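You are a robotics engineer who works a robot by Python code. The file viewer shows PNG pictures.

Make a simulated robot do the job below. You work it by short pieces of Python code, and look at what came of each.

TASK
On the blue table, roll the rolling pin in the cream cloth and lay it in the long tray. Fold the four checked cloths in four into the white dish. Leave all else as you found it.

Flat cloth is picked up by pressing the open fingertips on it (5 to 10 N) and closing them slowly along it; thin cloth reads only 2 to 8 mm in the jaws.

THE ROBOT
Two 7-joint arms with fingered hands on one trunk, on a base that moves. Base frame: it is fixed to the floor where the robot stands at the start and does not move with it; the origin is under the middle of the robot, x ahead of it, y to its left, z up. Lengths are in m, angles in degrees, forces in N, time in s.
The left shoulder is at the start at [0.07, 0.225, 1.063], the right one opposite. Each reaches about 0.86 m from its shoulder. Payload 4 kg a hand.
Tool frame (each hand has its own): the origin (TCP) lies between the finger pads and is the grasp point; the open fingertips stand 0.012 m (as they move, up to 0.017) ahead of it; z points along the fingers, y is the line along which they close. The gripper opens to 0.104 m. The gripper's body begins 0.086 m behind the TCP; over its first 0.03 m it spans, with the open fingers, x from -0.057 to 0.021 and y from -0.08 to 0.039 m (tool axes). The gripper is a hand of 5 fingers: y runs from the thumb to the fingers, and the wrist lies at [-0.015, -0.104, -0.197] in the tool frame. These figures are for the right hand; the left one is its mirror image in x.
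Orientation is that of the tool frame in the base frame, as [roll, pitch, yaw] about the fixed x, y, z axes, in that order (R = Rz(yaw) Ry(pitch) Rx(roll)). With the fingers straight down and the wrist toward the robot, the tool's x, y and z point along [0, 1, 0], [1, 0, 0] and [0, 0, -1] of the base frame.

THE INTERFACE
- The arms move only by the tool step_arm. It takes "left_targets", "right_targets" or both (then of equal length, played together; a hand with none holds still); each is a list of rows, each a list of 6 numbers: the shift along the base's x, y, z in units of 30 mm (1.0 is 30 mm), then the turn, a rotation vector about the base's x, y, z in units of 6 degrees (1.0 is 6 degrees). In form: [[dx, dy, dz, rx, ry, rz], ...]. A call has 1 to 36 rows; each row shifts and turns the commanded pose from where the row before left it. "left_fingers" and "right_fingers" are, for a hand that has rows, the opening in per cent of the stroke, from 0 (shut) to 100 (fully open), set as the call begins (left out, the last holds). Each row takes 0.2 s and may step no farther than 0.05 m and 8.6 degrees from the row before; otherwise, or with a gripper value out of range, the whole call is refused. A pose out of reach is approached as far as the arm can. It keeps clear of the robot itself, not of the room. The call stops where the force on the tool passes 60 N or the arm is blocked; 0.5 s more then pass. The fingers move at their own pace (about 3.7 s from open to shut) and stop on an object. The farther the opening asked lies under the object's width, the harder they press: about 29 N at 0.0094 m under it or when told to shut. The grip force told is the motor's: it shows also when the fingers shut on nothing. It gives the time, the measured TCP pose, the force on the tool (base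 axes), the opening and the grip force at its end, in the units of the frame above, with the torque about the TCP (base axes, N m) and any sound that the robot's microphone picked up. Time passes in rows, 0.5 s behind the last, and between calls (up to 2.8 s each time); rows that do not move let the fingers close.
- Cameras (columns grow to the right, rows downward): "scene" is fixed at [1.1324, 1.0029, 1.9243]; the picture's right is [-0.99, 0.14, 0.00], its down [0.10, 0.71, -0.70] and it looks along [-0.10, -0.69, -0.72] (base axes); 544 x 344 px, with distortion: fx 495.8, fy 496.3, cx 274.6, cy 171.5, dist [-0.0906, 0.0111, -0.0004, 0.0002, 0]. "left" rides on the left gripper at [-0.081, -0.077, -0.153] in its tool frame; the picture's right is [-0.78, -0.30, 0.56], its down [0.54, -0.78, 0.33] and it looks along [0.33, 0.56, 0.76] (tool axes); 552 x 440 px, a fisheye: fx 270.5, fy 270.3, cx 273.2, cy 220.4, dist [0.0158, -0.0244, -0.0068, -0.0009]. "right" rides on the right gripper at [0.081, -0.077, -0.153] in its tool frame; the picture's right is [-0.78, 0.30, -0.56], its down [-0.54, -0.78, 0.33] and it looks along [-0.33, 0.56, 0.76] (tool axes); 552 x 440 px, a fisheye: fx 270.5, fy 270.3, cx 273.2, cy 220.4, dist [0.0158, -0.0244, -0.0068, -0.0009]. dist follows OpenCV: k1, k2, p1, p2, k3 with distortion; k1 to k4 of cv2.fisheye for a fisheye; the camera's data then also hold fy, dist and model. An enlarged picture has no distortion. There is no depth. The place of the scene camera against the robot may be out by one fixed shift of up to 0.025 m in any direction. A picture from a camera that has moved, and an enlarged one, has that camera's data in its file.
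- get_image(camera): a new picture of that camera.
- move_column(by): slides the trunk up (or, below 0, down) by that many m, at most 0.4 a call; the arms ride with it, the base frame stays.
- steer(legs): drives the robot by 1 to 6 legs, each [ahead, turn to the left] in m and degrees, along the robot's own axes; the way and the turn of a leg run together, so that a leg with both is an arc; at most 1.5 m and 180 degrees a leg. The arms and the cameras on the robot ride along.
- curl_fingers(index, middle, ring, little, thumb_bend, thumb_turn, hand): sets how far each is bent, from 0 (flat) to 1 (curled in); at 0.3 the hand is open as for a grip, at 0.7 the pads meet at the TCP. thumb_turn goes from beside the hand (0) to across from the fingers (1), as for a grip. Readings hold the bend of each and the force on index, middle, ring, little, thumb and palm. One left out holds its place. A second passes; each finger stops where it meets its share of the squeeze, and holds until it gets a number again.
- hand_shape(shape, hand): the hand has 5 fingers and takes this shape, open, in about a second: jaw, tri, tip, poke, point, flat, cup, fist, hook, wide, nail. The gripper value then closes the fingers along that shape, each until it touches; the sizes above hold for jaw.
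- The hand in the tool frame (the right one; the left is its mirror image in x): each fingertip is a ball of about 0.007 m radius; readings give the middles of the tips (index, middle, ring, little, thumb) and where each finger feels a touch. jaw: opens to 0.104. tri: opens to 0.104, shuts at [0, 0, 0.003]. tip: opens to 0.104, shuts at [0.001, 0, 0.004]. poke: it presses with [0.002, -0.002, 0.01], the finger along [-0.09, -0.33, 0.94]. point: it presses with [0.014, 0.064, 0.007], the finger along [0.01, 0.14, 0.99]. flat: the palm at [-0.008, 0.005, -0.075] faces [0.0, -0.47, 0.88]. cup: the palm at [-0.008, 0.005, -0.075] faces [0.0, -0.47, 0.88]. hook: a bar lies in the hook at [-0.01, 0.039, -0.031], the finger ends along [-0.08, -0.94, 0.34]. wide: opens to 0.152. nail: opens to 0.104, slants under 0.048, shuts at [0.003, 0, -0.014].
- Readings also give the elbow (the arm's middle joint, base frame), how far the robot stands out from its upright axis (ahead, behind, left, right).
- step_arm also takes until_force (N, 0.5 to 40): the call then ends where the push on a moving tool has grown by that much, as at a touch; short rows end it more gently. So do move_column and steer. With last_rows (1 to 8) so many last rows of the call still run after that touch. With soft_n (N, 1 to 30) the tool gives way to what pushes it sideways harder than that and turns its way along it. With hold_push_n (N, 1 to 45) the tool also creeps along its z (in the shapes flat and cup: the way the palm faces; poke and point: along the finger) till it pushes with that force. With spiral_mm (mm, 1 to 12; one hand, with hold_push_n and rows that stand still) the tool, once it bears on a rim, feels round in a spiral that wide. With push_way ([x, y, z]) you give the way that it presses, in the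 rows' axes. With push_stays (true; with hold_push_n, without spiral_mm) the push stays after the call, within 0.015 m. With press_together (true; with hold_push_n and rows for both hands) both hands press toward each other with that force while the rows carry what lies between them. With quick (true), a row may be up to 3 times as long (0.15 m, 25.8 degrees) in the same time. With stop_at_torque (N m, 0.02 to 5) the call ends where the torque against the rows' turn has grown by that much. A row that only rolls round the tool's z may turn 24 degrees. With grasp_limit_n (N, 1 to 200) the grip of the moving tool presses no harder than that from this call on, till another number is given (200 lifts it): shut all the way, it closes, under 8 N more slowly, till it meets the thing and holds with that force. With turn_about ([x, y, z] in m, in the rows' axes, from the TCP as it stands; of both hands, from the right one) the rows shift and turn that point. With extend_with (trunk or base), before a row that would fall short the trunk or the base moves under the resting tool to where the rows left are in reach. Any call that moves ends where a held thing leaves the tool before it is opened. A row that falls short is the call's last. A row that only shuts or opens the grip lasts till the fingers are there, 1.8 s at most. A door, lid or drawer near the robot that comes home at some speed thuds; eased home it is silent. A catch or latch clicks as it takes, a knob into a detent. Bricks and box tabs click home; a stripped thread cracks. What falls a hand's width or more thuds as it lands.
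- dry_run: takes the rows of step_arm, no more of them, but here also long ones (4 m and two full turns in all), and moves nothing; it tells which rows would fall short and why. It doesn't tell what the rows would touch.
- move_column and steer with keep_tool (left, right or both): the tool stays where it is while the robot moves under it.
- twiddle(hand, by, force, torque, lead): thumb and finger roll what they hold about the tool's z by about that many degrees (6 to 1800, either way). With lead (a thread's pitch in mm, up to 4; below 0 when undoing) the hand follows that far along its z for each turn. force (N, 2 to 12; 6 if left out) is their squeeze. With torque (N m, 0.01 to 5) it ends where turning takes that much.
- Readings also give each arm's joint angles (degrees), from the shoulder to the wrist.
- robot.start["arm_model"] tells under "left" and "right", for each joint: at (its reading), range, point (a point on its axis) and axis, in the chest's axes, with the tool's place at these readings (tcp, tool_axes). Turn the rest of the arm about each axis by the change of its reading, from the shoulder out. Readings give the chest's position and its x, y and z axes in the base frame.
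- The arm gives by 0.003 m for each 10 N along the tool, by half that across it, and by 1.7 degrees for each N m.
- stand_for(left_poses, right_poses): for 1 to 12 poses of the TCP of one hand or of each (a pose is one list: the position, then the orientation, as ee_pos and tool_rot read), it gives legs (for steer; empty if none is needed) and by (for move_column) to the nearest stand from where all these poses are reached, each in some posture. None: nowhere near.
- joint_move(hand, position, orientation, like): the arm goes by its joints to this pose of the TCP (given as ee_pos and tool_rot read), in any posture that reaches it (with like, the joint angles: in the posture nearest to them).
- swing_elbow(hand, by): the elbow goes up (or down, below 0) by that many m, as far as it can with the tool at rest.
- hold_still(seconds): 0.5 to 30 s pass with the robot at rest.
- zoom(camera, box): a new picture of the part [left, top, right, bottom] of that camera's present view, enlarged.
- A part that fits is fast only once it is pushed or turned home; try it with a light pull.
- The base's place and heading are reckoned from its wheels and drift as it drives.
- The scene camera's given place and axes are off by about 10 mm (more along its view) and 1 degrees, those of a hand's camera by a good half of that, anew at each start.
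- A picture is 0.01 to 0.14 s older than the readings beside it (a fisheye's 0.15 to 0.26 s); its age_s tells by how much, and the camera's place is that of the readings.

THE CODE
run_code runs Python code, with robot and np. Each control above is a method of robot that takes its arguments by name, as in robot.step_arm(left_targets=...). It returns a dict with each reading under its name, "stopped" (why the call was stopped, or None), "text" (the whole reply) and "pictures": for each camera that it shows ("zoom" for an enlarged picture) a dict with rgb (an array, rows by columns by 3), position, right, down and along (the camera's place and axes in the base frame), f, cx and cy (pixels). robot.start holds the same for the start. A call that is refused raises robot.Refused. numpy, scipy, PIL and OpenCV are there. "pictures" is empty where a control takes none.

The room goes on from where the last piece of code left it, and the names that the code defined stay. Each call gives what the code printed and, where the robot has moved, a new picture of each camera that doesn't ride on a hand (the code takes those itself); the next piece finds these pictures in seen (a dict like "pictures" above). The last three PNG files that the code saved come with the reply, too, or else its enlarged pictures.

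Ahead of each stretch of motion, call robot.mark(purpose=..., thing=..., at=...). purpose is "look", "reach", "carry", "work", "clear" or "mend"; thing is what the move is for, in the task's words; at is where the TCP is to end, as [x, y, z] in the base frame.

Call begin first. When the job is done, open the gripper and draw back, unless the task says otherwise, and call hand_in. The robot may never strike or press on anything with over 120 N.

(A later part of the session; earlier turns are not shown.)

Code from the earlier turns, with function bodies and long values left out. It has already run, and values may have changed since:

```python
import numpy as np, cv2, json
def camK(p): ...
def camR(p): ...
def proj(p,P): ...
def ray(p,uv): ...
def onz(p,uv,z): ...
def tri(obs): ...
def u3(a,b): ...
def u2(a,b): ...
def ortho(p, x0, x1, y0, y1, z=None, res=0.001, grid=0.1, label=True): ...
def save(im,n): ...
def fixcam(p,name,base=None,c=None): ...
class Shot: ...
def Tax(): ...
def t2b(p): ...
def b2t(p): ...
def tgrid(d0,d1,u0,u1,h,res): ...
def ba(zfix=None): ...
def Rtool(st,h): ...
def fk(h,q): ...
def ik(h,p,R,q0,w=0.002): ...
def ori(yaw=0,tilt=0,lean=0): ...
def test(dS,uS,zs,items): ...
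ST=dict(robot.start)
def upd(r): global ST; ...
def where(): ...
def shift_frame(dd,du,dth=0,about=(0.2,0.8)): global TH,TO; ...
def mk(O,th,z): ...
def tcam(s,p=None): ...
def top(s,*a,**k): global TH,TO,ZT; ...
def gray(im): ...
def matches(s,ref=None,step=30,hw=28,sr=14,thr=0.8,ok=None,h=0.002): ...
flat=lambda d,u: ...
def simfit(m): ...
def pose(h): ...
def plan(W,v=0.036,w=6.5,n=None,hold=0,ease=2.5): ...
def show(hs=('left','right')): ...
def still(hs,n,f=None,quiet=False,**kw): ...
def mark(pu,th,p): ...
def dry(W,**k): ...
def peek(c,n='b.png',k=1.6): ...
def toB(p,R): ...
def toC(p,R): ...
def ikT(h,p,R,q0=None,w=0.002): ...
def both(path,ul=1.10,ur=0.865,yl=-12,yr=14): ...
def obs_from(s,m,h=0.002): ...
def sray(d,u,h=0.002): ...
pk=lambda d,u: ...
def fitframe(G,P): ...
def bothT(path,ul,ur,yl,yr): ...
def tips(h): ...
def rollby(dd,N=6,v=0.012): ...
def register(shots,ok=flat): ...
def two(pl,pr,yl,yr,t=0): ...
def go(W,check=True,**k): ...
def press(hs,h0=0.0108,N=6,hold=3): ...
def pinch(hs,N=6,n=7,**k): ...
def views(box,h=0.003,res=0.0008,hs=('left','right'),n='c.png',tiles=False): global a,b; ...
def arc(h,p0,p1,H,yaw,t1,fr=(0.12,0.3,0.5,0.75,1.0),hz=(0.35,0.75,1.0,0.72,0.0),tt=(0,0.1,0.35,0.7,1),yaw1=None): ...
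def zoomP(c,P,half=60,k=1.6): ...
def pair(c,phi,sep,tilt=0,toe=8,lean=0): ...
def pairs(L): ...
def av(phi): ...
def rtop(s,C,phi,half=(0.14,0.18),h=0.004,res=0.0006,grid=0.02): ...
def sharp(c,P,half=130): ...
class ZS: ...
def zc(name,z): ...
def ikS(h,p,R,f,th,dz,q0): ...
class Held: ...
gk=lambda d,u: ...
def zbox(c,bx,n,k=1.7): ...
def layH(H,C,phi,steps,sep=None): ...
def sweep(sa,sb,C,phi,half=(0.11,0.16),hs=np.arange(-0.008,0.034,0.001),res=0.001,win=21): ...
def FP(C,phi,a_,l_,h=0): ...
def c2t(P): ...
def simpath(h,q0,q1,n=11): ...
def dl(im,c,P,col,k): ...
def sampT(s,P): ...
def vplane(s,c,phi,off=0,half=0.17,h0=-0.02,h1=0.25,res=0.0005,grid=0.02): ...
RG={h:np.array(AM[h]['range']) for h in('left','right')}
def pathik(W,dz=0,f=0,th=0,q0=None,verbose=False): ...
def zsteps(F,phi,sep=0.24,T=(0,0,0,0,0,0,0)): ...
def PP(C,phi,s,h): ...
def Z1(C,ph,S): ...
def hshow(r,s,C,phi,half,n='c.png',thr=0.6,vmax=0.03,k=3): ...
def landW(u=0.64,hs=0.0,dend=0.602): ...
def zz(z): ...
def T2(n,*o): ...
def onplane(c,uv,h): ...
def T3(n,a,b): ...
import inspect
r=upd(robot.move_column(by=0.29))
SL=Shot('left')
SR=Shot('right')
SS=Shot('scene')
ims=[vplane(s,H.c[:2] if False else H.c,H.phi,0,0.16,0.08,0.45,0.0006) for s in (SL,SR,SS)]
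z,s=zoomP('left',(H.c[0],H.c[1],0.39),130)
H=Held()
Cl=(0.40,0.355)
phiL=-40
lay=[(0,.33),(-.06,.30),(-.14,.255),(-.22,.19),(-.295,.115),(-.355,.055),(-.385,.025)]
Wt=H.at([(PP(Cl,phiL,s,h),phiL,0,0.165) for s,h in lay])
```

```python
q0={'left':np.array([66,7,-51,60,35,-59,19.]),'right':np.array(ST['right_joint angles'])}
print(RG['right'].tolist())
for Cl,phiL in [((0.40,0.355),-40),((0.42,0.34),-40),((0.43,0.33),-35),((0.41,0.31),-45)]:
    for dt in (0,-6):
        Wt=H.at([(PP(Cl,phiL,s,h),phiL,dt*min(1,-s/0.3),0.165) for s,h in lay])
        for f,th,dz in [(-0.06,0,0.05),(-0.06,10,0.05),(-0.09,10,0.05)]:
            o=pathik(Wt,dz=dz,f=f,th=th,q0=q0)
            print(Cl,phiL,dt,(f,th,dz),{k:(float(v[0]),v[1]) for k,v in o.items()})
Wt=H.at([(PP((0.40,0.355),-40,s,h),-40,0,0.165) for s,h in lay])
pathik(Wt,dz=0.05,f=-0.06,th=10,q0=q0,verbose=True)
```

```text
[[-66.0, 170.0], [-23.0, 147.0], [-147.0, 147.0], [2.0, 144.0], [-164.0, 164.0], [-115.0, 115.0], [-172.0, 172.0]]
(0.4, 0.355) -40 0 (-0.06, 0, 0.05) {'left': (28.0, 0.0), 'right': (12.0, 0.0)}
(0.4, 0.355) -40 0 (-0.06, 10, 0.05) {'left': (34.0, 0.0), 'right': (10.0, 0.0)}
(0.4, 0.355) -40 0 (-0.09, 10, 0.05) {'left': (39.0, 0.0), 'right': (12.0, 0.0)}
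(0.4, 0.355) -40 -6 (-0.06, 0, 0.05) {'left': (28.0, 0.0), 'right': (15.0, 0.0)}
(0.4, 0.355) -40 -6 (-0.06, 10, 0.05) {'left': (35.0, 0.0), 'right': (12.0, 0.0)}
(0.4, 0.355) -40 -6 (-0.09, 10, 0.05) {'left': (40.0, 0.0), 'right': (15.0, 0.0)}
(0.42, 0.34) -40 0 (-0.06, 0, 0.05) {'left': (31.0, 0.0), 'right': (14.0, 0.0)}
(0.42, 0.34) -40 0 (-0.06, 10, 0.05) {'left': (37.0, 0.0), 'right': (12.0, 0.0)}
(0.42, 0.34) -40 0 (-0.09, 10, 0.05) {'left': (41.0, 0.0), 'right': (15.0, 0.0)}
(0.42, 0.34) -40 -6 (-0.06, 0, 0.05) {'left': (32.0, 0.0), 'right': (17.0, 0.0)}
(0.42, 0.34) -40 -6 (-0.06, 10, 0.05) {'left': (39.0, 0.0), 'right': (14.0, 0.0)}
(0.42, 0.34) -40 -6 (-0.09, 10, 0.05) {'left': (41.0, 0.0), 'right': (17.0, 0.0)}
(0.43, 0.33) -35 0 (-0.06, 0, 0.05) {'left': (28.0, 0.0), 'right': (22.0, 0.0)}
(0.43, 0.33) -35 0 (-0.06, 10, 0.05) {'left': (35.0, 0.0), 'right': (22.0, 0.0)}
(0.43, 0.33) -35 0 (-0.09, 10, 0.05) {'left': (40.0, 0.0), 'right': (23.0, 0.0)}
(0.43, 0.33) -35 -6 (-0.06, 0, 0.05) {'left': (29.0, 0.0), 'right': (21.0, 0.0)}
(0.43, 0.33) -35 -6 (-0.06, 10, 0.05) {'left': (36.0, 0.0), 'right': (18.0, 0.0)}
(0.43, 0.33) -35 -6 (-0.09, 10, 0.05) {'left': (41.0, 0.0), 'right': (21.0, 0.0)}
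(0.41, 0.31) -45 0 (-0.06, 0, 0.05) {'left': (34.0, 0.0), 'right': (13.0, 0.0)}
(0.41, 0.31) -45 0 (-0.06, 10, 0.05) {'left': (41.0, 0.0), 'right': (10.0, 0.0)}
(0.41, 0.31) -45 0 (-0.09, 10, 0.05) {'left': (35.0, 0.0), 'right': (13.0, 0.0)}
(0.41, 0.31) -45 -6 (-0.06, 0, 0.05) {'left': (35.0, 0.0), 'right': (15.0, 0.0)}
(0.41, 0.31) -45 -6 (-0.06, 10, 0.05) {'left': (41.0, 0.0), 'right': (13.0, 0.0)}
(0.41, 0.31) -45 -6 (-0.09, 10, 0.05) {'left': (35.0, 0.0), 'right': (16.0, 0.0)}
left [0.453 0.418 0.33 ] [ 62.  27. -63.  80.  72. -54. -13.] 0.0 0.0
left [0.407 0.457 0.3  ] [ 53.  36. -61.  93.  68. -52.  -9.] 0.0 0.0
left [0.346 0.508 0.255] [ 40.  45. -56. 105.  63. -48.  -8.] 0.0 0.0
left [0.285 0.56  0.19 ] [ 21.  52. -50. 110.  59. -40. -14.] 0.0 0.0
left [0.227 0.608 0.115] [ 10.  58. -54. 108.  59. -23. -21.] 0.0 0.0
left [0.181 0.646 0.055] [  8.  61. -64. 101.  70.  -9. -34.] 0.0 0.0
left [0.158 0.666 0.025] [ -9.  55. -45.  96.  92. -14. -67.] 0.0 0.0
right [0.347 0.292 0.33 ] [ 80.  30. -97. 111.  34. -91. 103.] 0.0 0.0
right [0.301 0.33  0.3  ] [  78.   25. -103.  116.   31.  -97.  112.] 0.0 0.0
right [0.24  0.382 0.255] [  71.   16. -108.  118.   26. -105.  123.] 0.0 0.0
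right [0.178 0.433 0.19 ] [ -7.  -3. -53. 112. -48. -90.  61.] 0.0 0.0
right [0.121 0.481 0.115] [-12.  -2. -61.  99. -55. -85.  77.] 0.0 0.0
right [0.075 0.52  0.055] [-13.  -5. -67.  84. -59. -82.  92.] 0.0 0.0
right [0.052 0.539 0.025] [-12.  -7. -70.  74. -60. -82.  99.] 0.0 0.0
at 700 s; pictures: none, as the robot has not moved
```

```python
Cl=(0.415,0.345); phiL=-40
mark('carry','black checked cloth',(0.468,0.408,0.36))
r=upd(robot.steer(legs=[[-0.06,10]])); print(r['stopped'], where())
r=upd(robot.move_column(by=0.05)); print(r['stopped'])
H=Held(); print(H.c,H.phi,H.sep)
W=H.at([(PP(Cl,phiL,0,0.365),phiL,0,0.162)])
go(W)
peek('left','a.png'); peek('right','b.png'); peek('scene','c.png',2.2)
```

```text
None (np.float64(-0.18204705536010646), np.float64(0.48242179238852856), np.float64(-9.503754234416789))
None
[0.5021 0.2883 0.466 ] -5.225732759347991 0.14893146074621033
["left joints allow a turn about the tool's z of: [60.0, 0.0]", "right joints allow a turn about the tool's z of: [20.0, -240.0]"]
left p [0.4667 0.4068 0.3657] yaw/tilt/lean [-64.1   8.1  -0.5] w 0.0 gf 29.2 F [ 1.5 -0.3  1.4] ff [0.1, 0.0, 0.0, 0.0, 0.0, 0.0] q [  92   27 -106   76  106  -32  -13]
right p [0.3622 0.2836 0.3659] yaw/tilt/lean [-27.4   8.1  -0.1] w 0.0 gf 28.9 F [ 0.2 -1.  -1.9] ff [0.0, 0.1, 0.1, 0.1, 0.0, 0.1] q [  53   24  -58  109   14 -104   72]
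t 704.6 chest z 1.4156
at 705 s; pictures: scene, a.png, b.png, c.png
```

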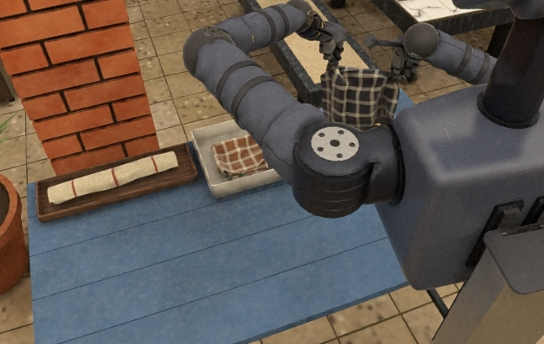

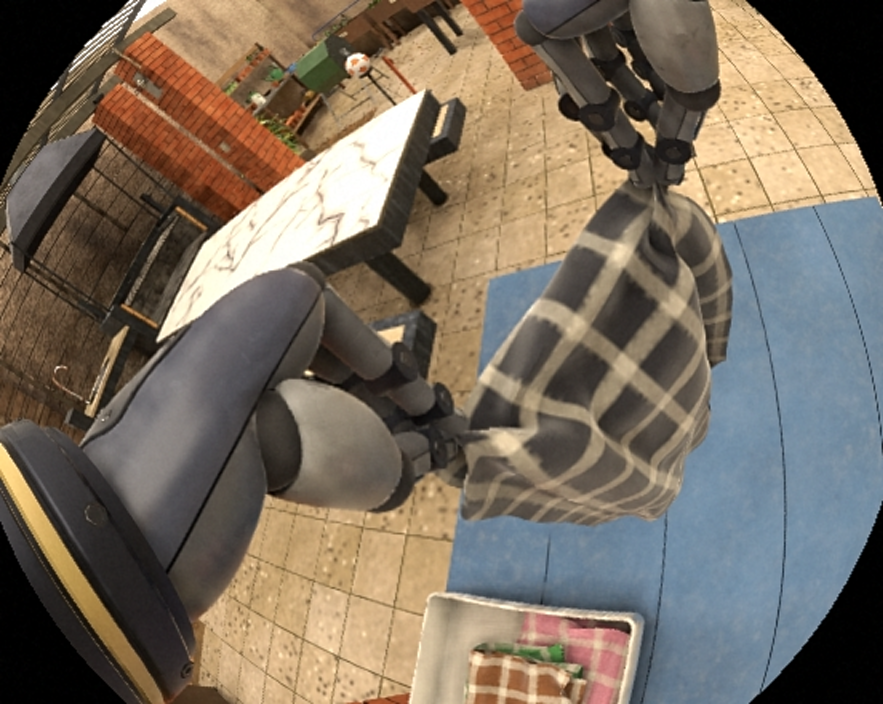

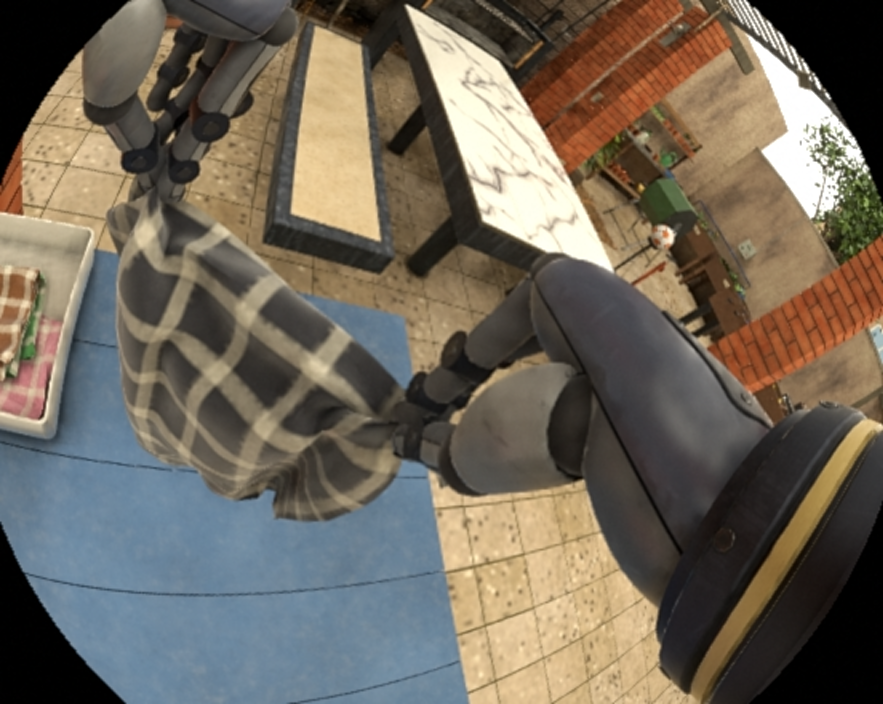

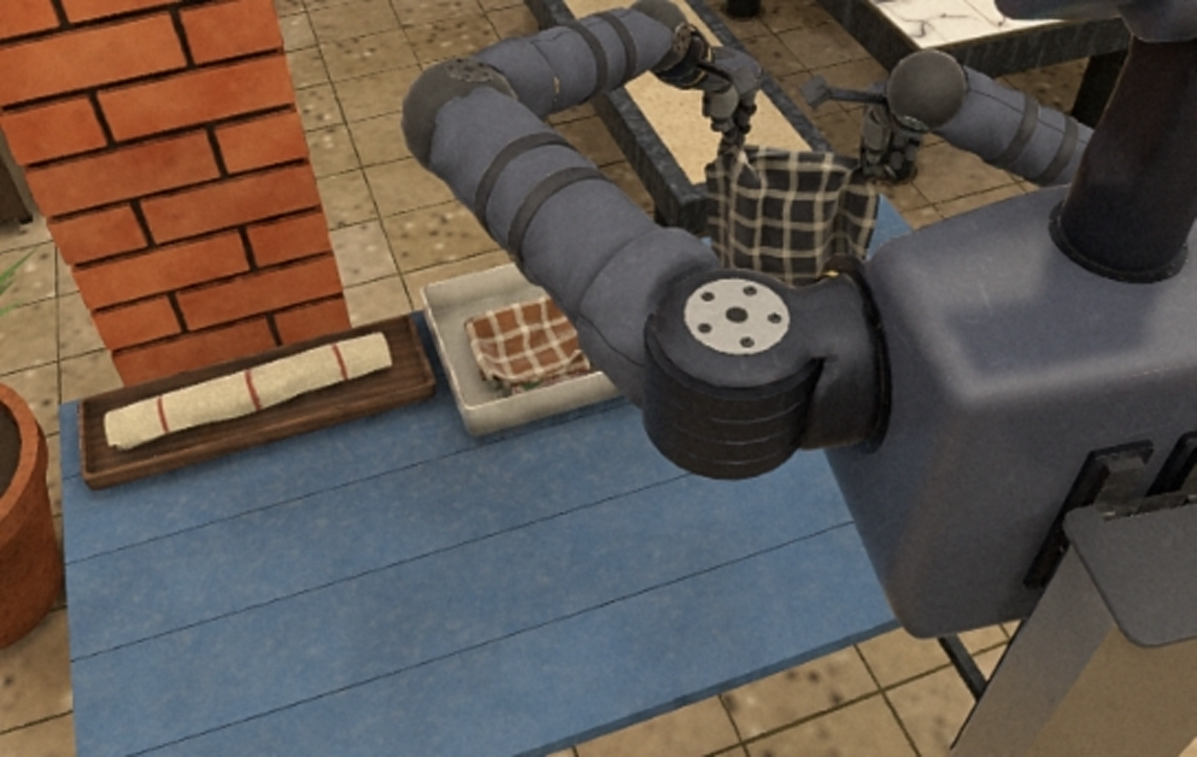

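```python
H=Held()
SL=Shot('left'); SR=Shot('right')
ims=[rtop(s,Cl,phiL,(0.14,0.18),h=0.06,res=0.0005) for s in (SL,SR)]
save(np.hstack(ims),'a.png')
z,s=zoomP('right',(H.c[0],H.c[1],0.28),130); save(cv2.resize(z['rgb'],None,fx=1.5,fy=1.5),'b.png')
z,s=zoomP('left',(H.c[0],H.c[1],0.30),130); save(cv2.resize(z['rgb'],None,fx=1.5,fy=1.5),'c.png')
```

```text
at 709 s; pictures: a.png, b.png, c.png
```

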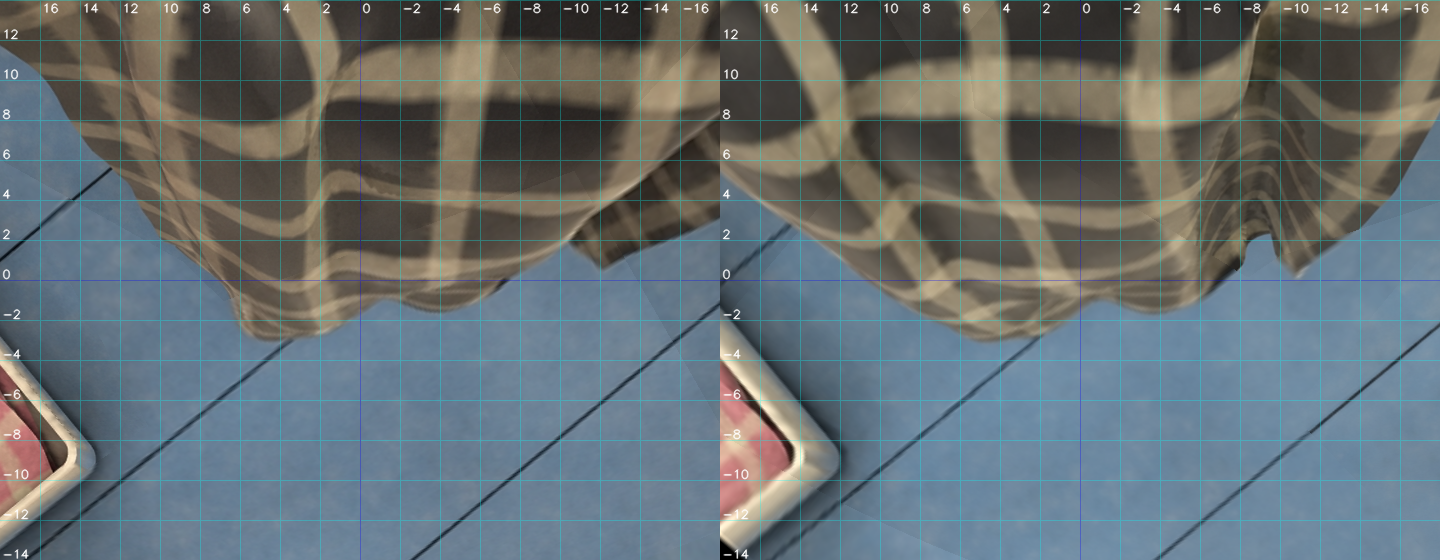

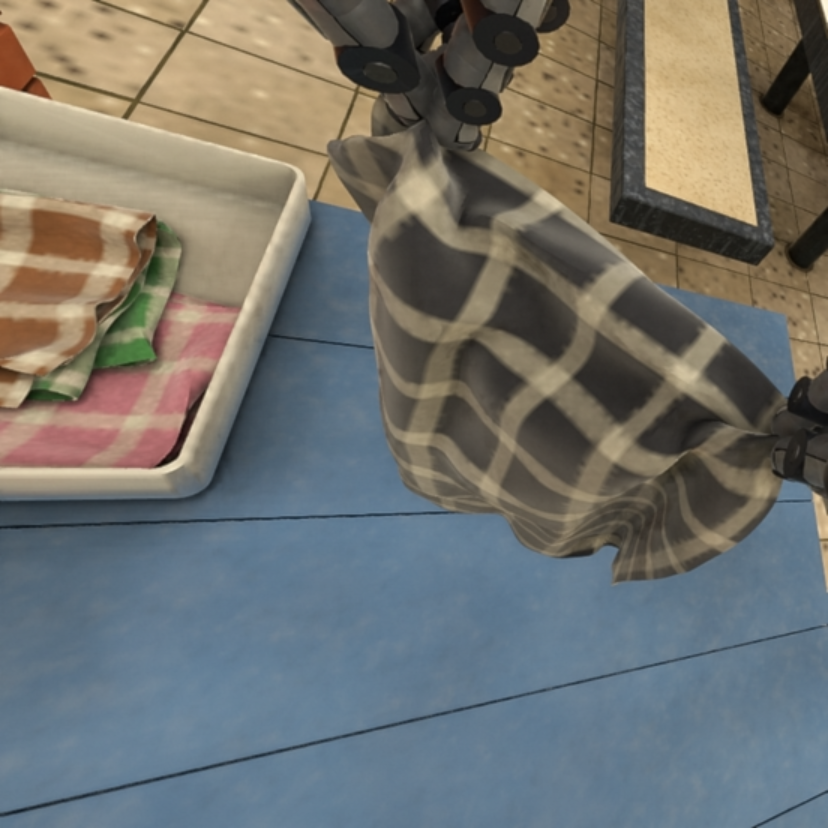

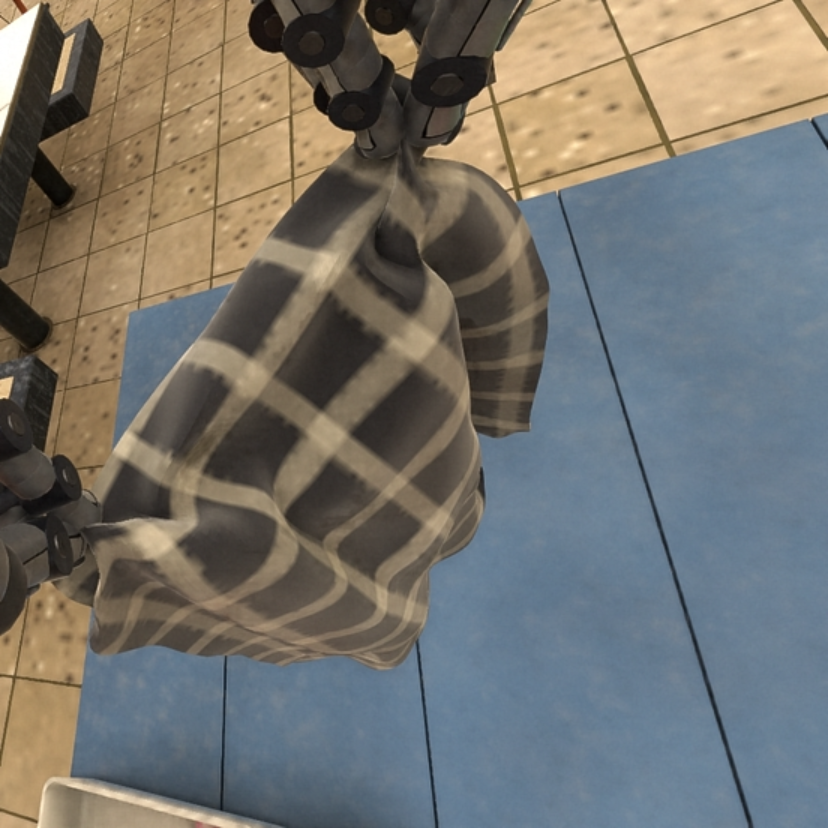

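```python
Cl=(0.42,0.315); phiL=-40
lay=[(0,.335),(-.06,.295),(-.14,.245),(-.22,.18),(-.295,.11),(-.355,.052),(-.385,.024)]
W=H.at([(PP(Cl,phiL,s,h),phiL,-4*min(1,-s/0.3),0.167) for s,h in lay])
mark('work','black checked cloth',W['left'][-1][0])
W1={h:L[:4] for h,L in W.items()}; W2={h:L[4:] for h,L in W.items()}
r=dry(W)
if 'every row is in reach' in r['text']:
    go(W,v=0.028)
    for h in ('left','right'): print(np.array(ST[h+'_fingertips'])[[0,1,2,4]].round(4).tolist())
    peek('left','a.png'); peek('right','b.png'); peek('scene','c.png',2.2)
```

```text
every row is in reach
["left joints allow a turn about the tool's z of: [260.0, -140.0]", "right joints allow a turn about the tool's z of: [30.0, -130.0]"]
left p [0.179  0.6263 0.0244] yaw/tilt/lean [-63.6   4.4  -2. ] w 0.0 gf 29.0 F [ 1.3 -0.2  1.6] ff [0.1, 0.1, 0.1, 0.0, 0.0, 0.0] q [ 28  56 -90  95  15  -5  30]
right p [0.0713 0.4984 0.0238] yaw/tilt/lean [-27.1   3.9   0.7] w 0.0 gf 29.5 F [-0.9 -0.5 -0.6] ff [0.1, 0.1, 0.0, 0.0, 0.0, 0.0] q [ 12   3 -94  83 -26 -94 112]
t 713.9 chest z 1.4152
[[-0.0052, 0.0011, 0.004], [0.0119, 0.0014, 0.0049], [0.0271, -0.0007, -0.0002], [0.0021, -0.004, 0.0016]]
[[0.0054, 0.0032, 0.0039], [-0.0058, 0.0047, 0.0053], [-0.0278, 0.0007, 0.0008], [0.0007, -0.0075, 0.004]]
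at 714 s; pictures: scene, a.png, b.png, c.png
```

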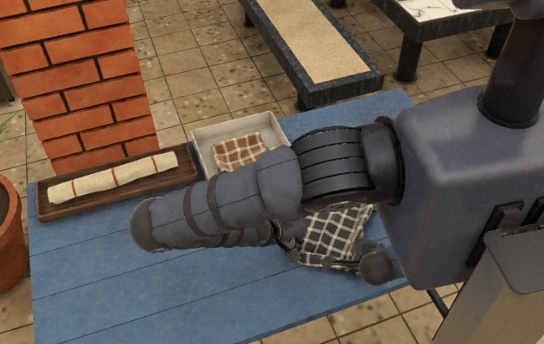

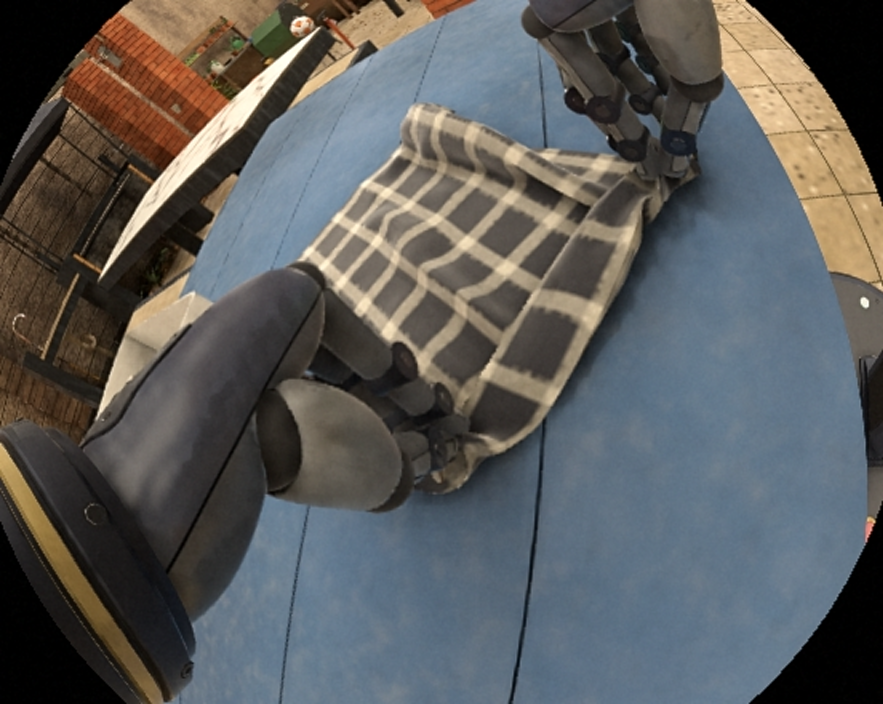

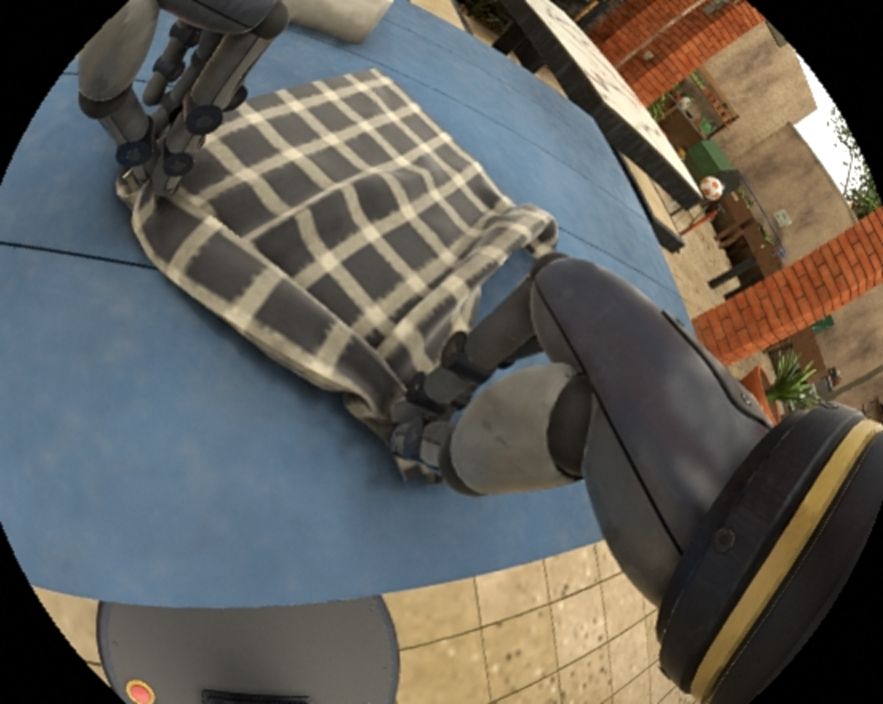

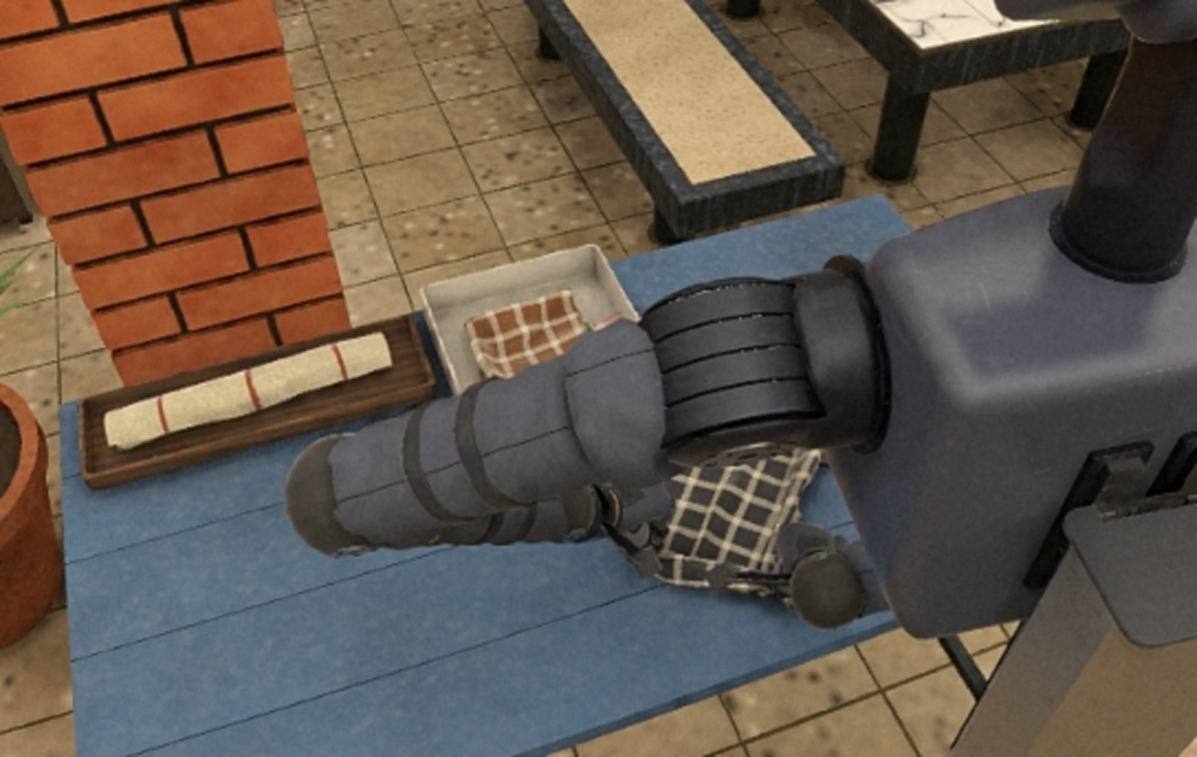

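```python
SL=Shot('left'); SR=Shot('right'); SS=Shot('scene')
Cc=PP(Cl,phiL,-0.235,0)[:2]
ims=[rtop(s,Cc,phiL,(0.21,0.17),h=0.004,res=0.0006) for s in (SL,SR,SS)]
save(np.hstack(ims),'a.png')
z,s=zoomP('right',FP(Cc,phiL,0.05,-0.09,0.01),90); save(cv2.resize(z['rgb'],None,fx=1.5,fy=1.5),'b.png')
z,s=zoomP('left',FP(Cc,phiL,0.0,-0.09,0.01),90); save(cv2.resize(z['rgb'],None,fx=1.5,fy=1.5),'c.png')
```

```text
at 714 s; pictures: a.png, b.png, c.png
```

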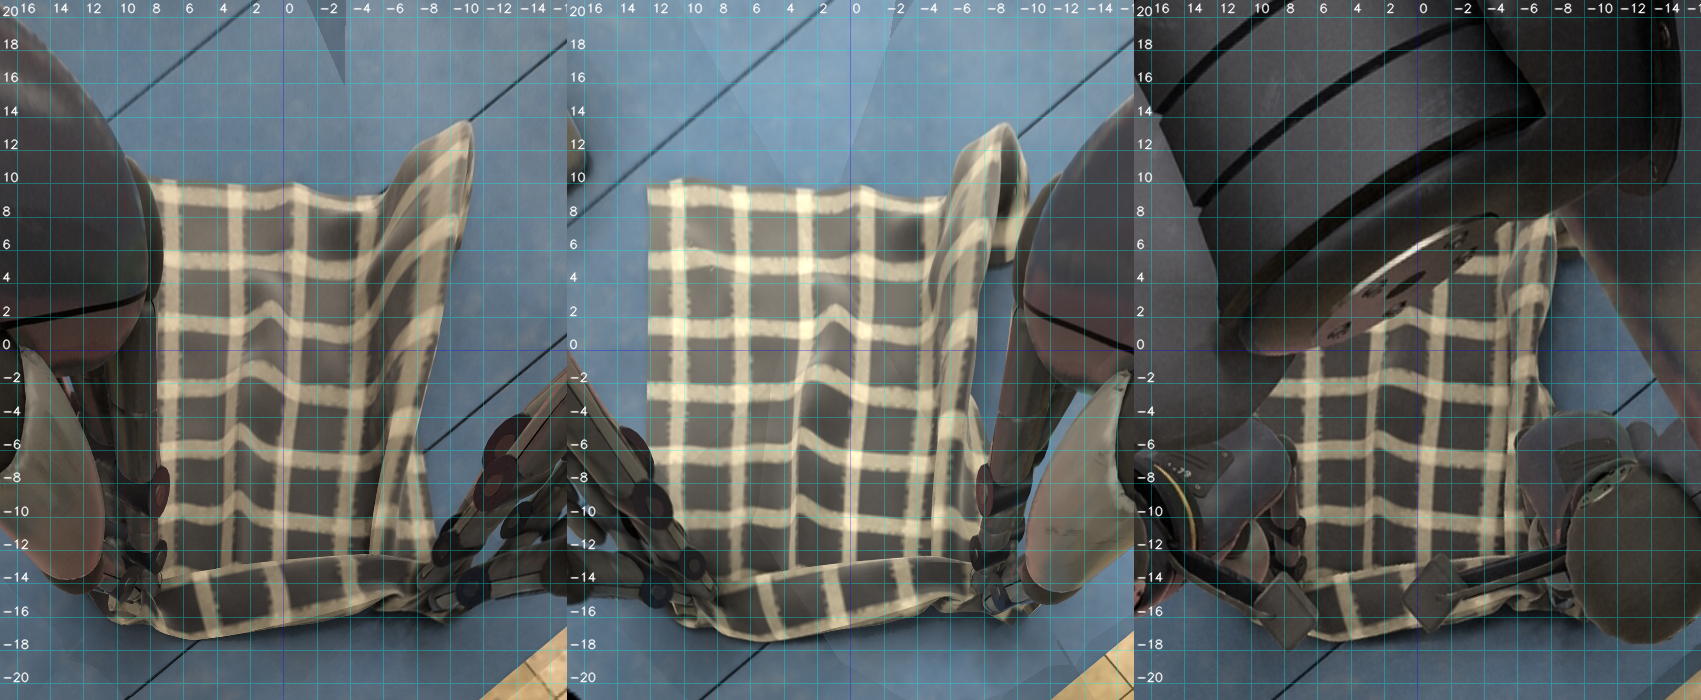

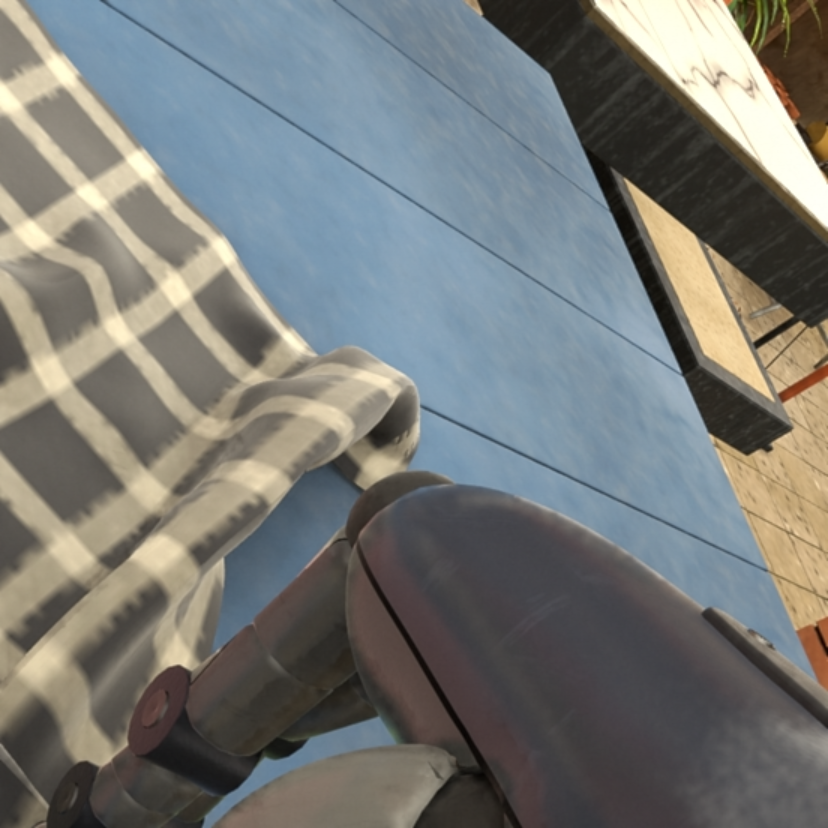

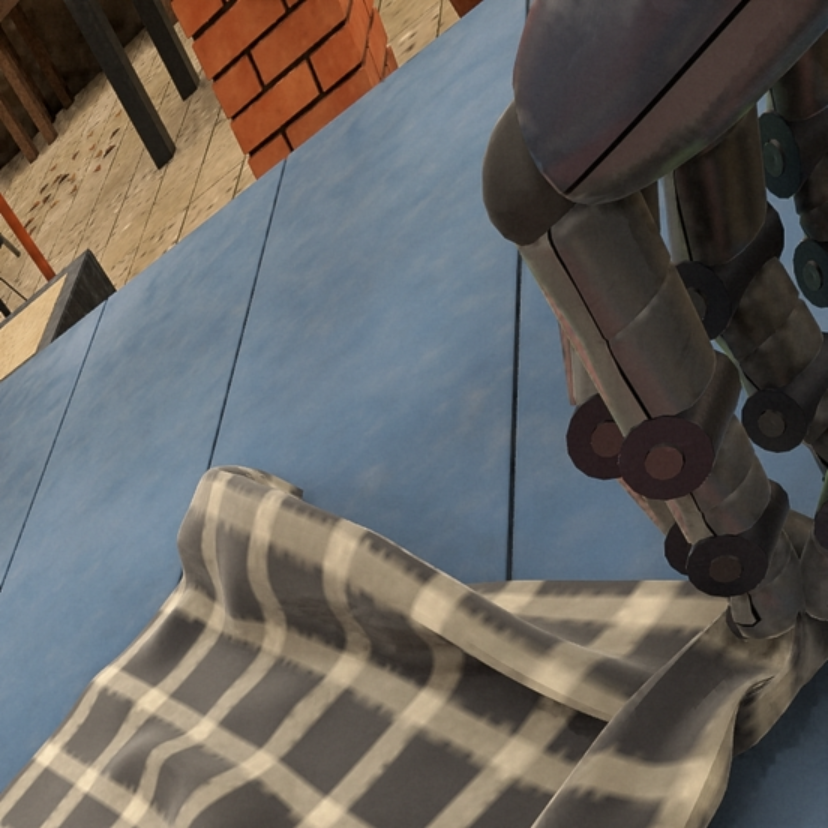

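```python
pL,RL=pose('left'); pR,RR=pose('right')
mark('clear','black checked cloth',pL+[0,0,0.05])
still(['left','right'],5,f={'left':42,'right':42},quiet=True)
cc=FP(Cc,phiL,-0.065,0.012,0.095)
(l1,Rl1),(r1,Rr1)=pair(cc,phiL,0.195,tilt=3,toe=8,lean=0)
mark('reach','black checked cloth',l1)
W={'left':[(pL+[0,0,0.045],RL),(l1,Rl1)],'right':[(pR+[0,0,0.045],RR),(r1,Rr1)]}
go(W)
SL=Shot('left'); SR=Shot('right')
ims=[rtop(s,Cc,phiL,(0.21,0.17),h=0.004,res=0.0005) for s in (SL,SR)]
save(np.hstack(ims),'a.png')
peek('left','b.png'); peek('right','c.png')
```

```text
["left joints allow a turn about the tool's z of: [260.0, -140.0]", "right joints allow a turn about the tool's z of: [30.0, -130.0]"]
["left joints allow a turn about the tool's z of: [20.0, -150.0]", "right joints allow a turn about the tool's z of: [40.0, -130.0]"]
left p [0.2612 0.5915 0.0953] yaw/tilt/lean [-47.7   3.   -0.2] w 0.0448 gf 0.0 F [-0.4  0.4  0.8] ff [0.0, 0.0, 0.0, 0.1, 0.0, 0.1] q [ 32  55 -81 104  18 -27  40]
right p [0.1357 0.4427 0.0955] yaw/tilt/lean [-32.    3.3  -0.2] w 0.0435 gf 0.1 F [-0.7 -0.7 -1.1] ff [0.2, 0.0, 0.0, 0.0, 0.0, 0.0] q [  18   10  -85   99  -20 -102  103]
t 717.9 chest z 1.4155
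at 718 s; pictures: scene, a.png, b.png, c.png
```

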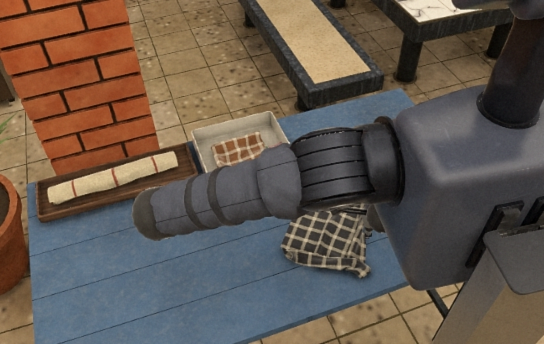

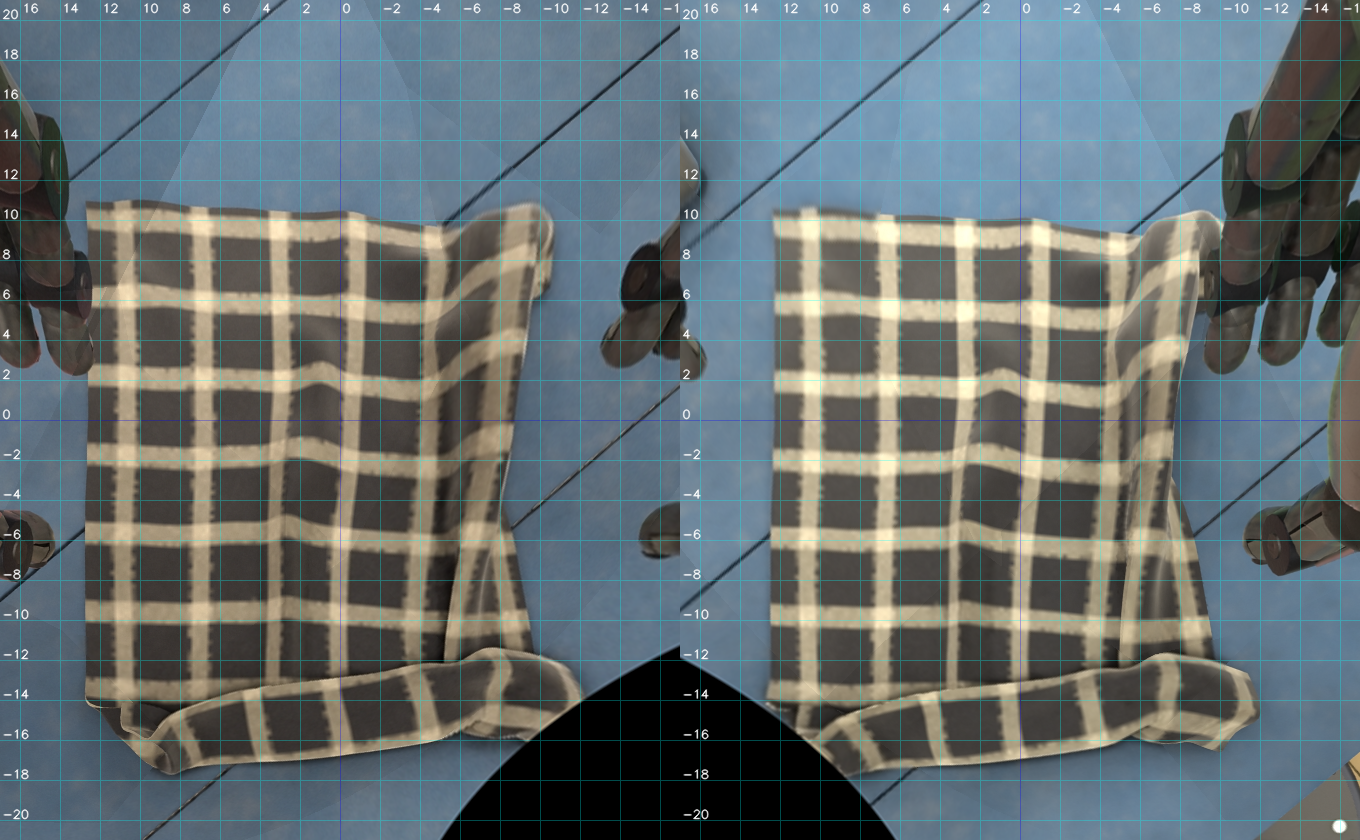

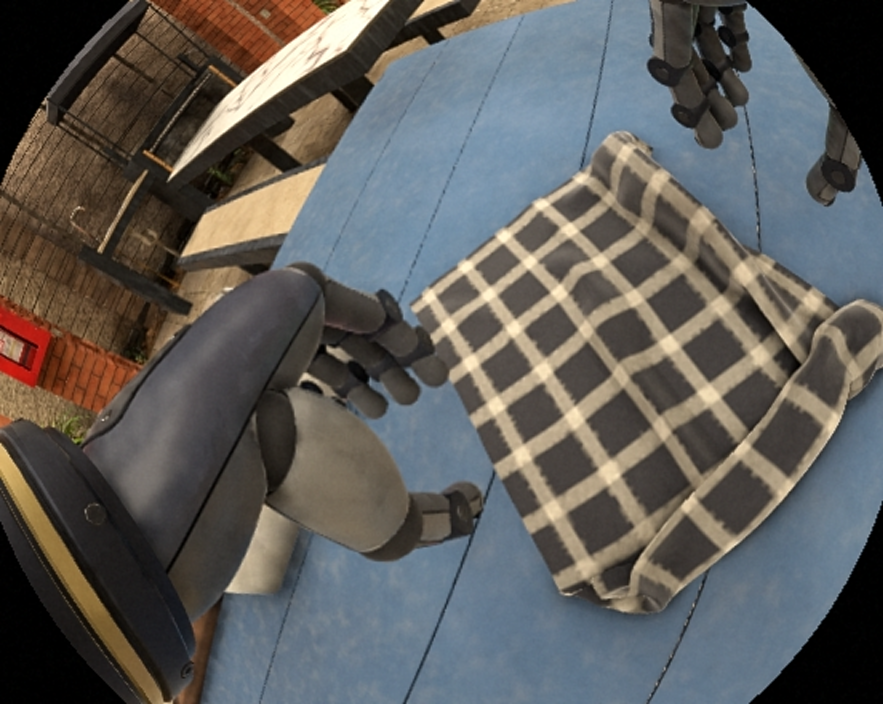

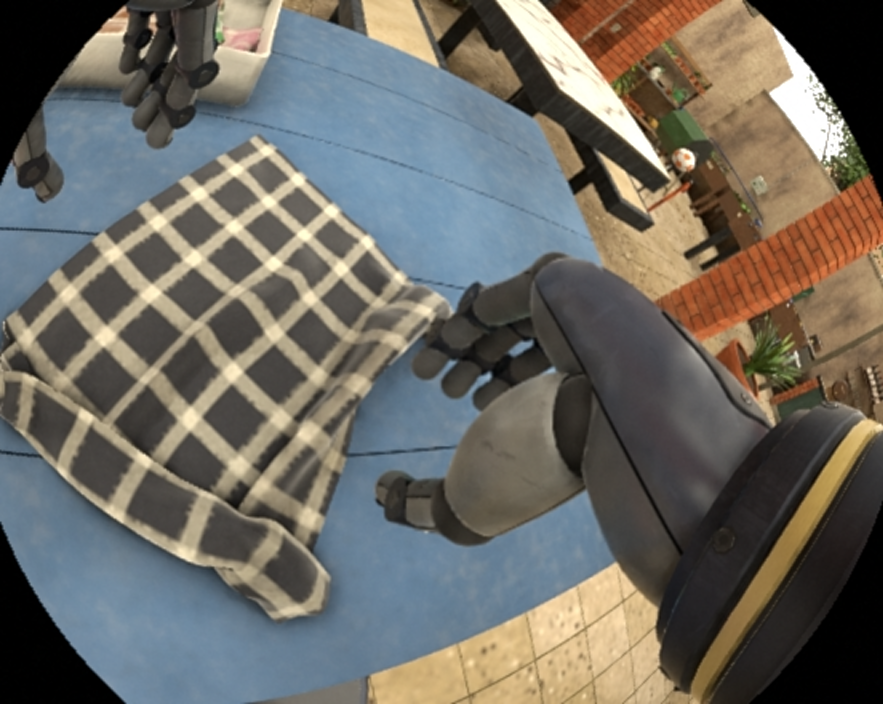

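```python
z,s=zoomP('right',FP(Cc,phiL,-0.06,-0.07,0.01),60); save(cv2.resize(z['rgb'],None,fx=1.7,fy=1.7),'a.png')
z,s=zoomP('left',FP(Cc,phiL,-0.04,-0.07,0.01),70); save(cv2.resize(z['rgb'],None,fx=1.7,fy=1.7),'b.png')
Cr=FP(Cc,phiL,-0.03,-0.06,0)[:2]; half=(0.15,0.07)
r=sweep(SL,SR,Cr,phiL,half=half,hs=np.arange(-0.004,0.05,0.001),res=0.0007,win=15)
hshow(r,SR,Cr,phiL,half,'c.png',vmax=0.035,k=2)
```

```text
at 718 s; pictures: a.png, b.png, c.png
```

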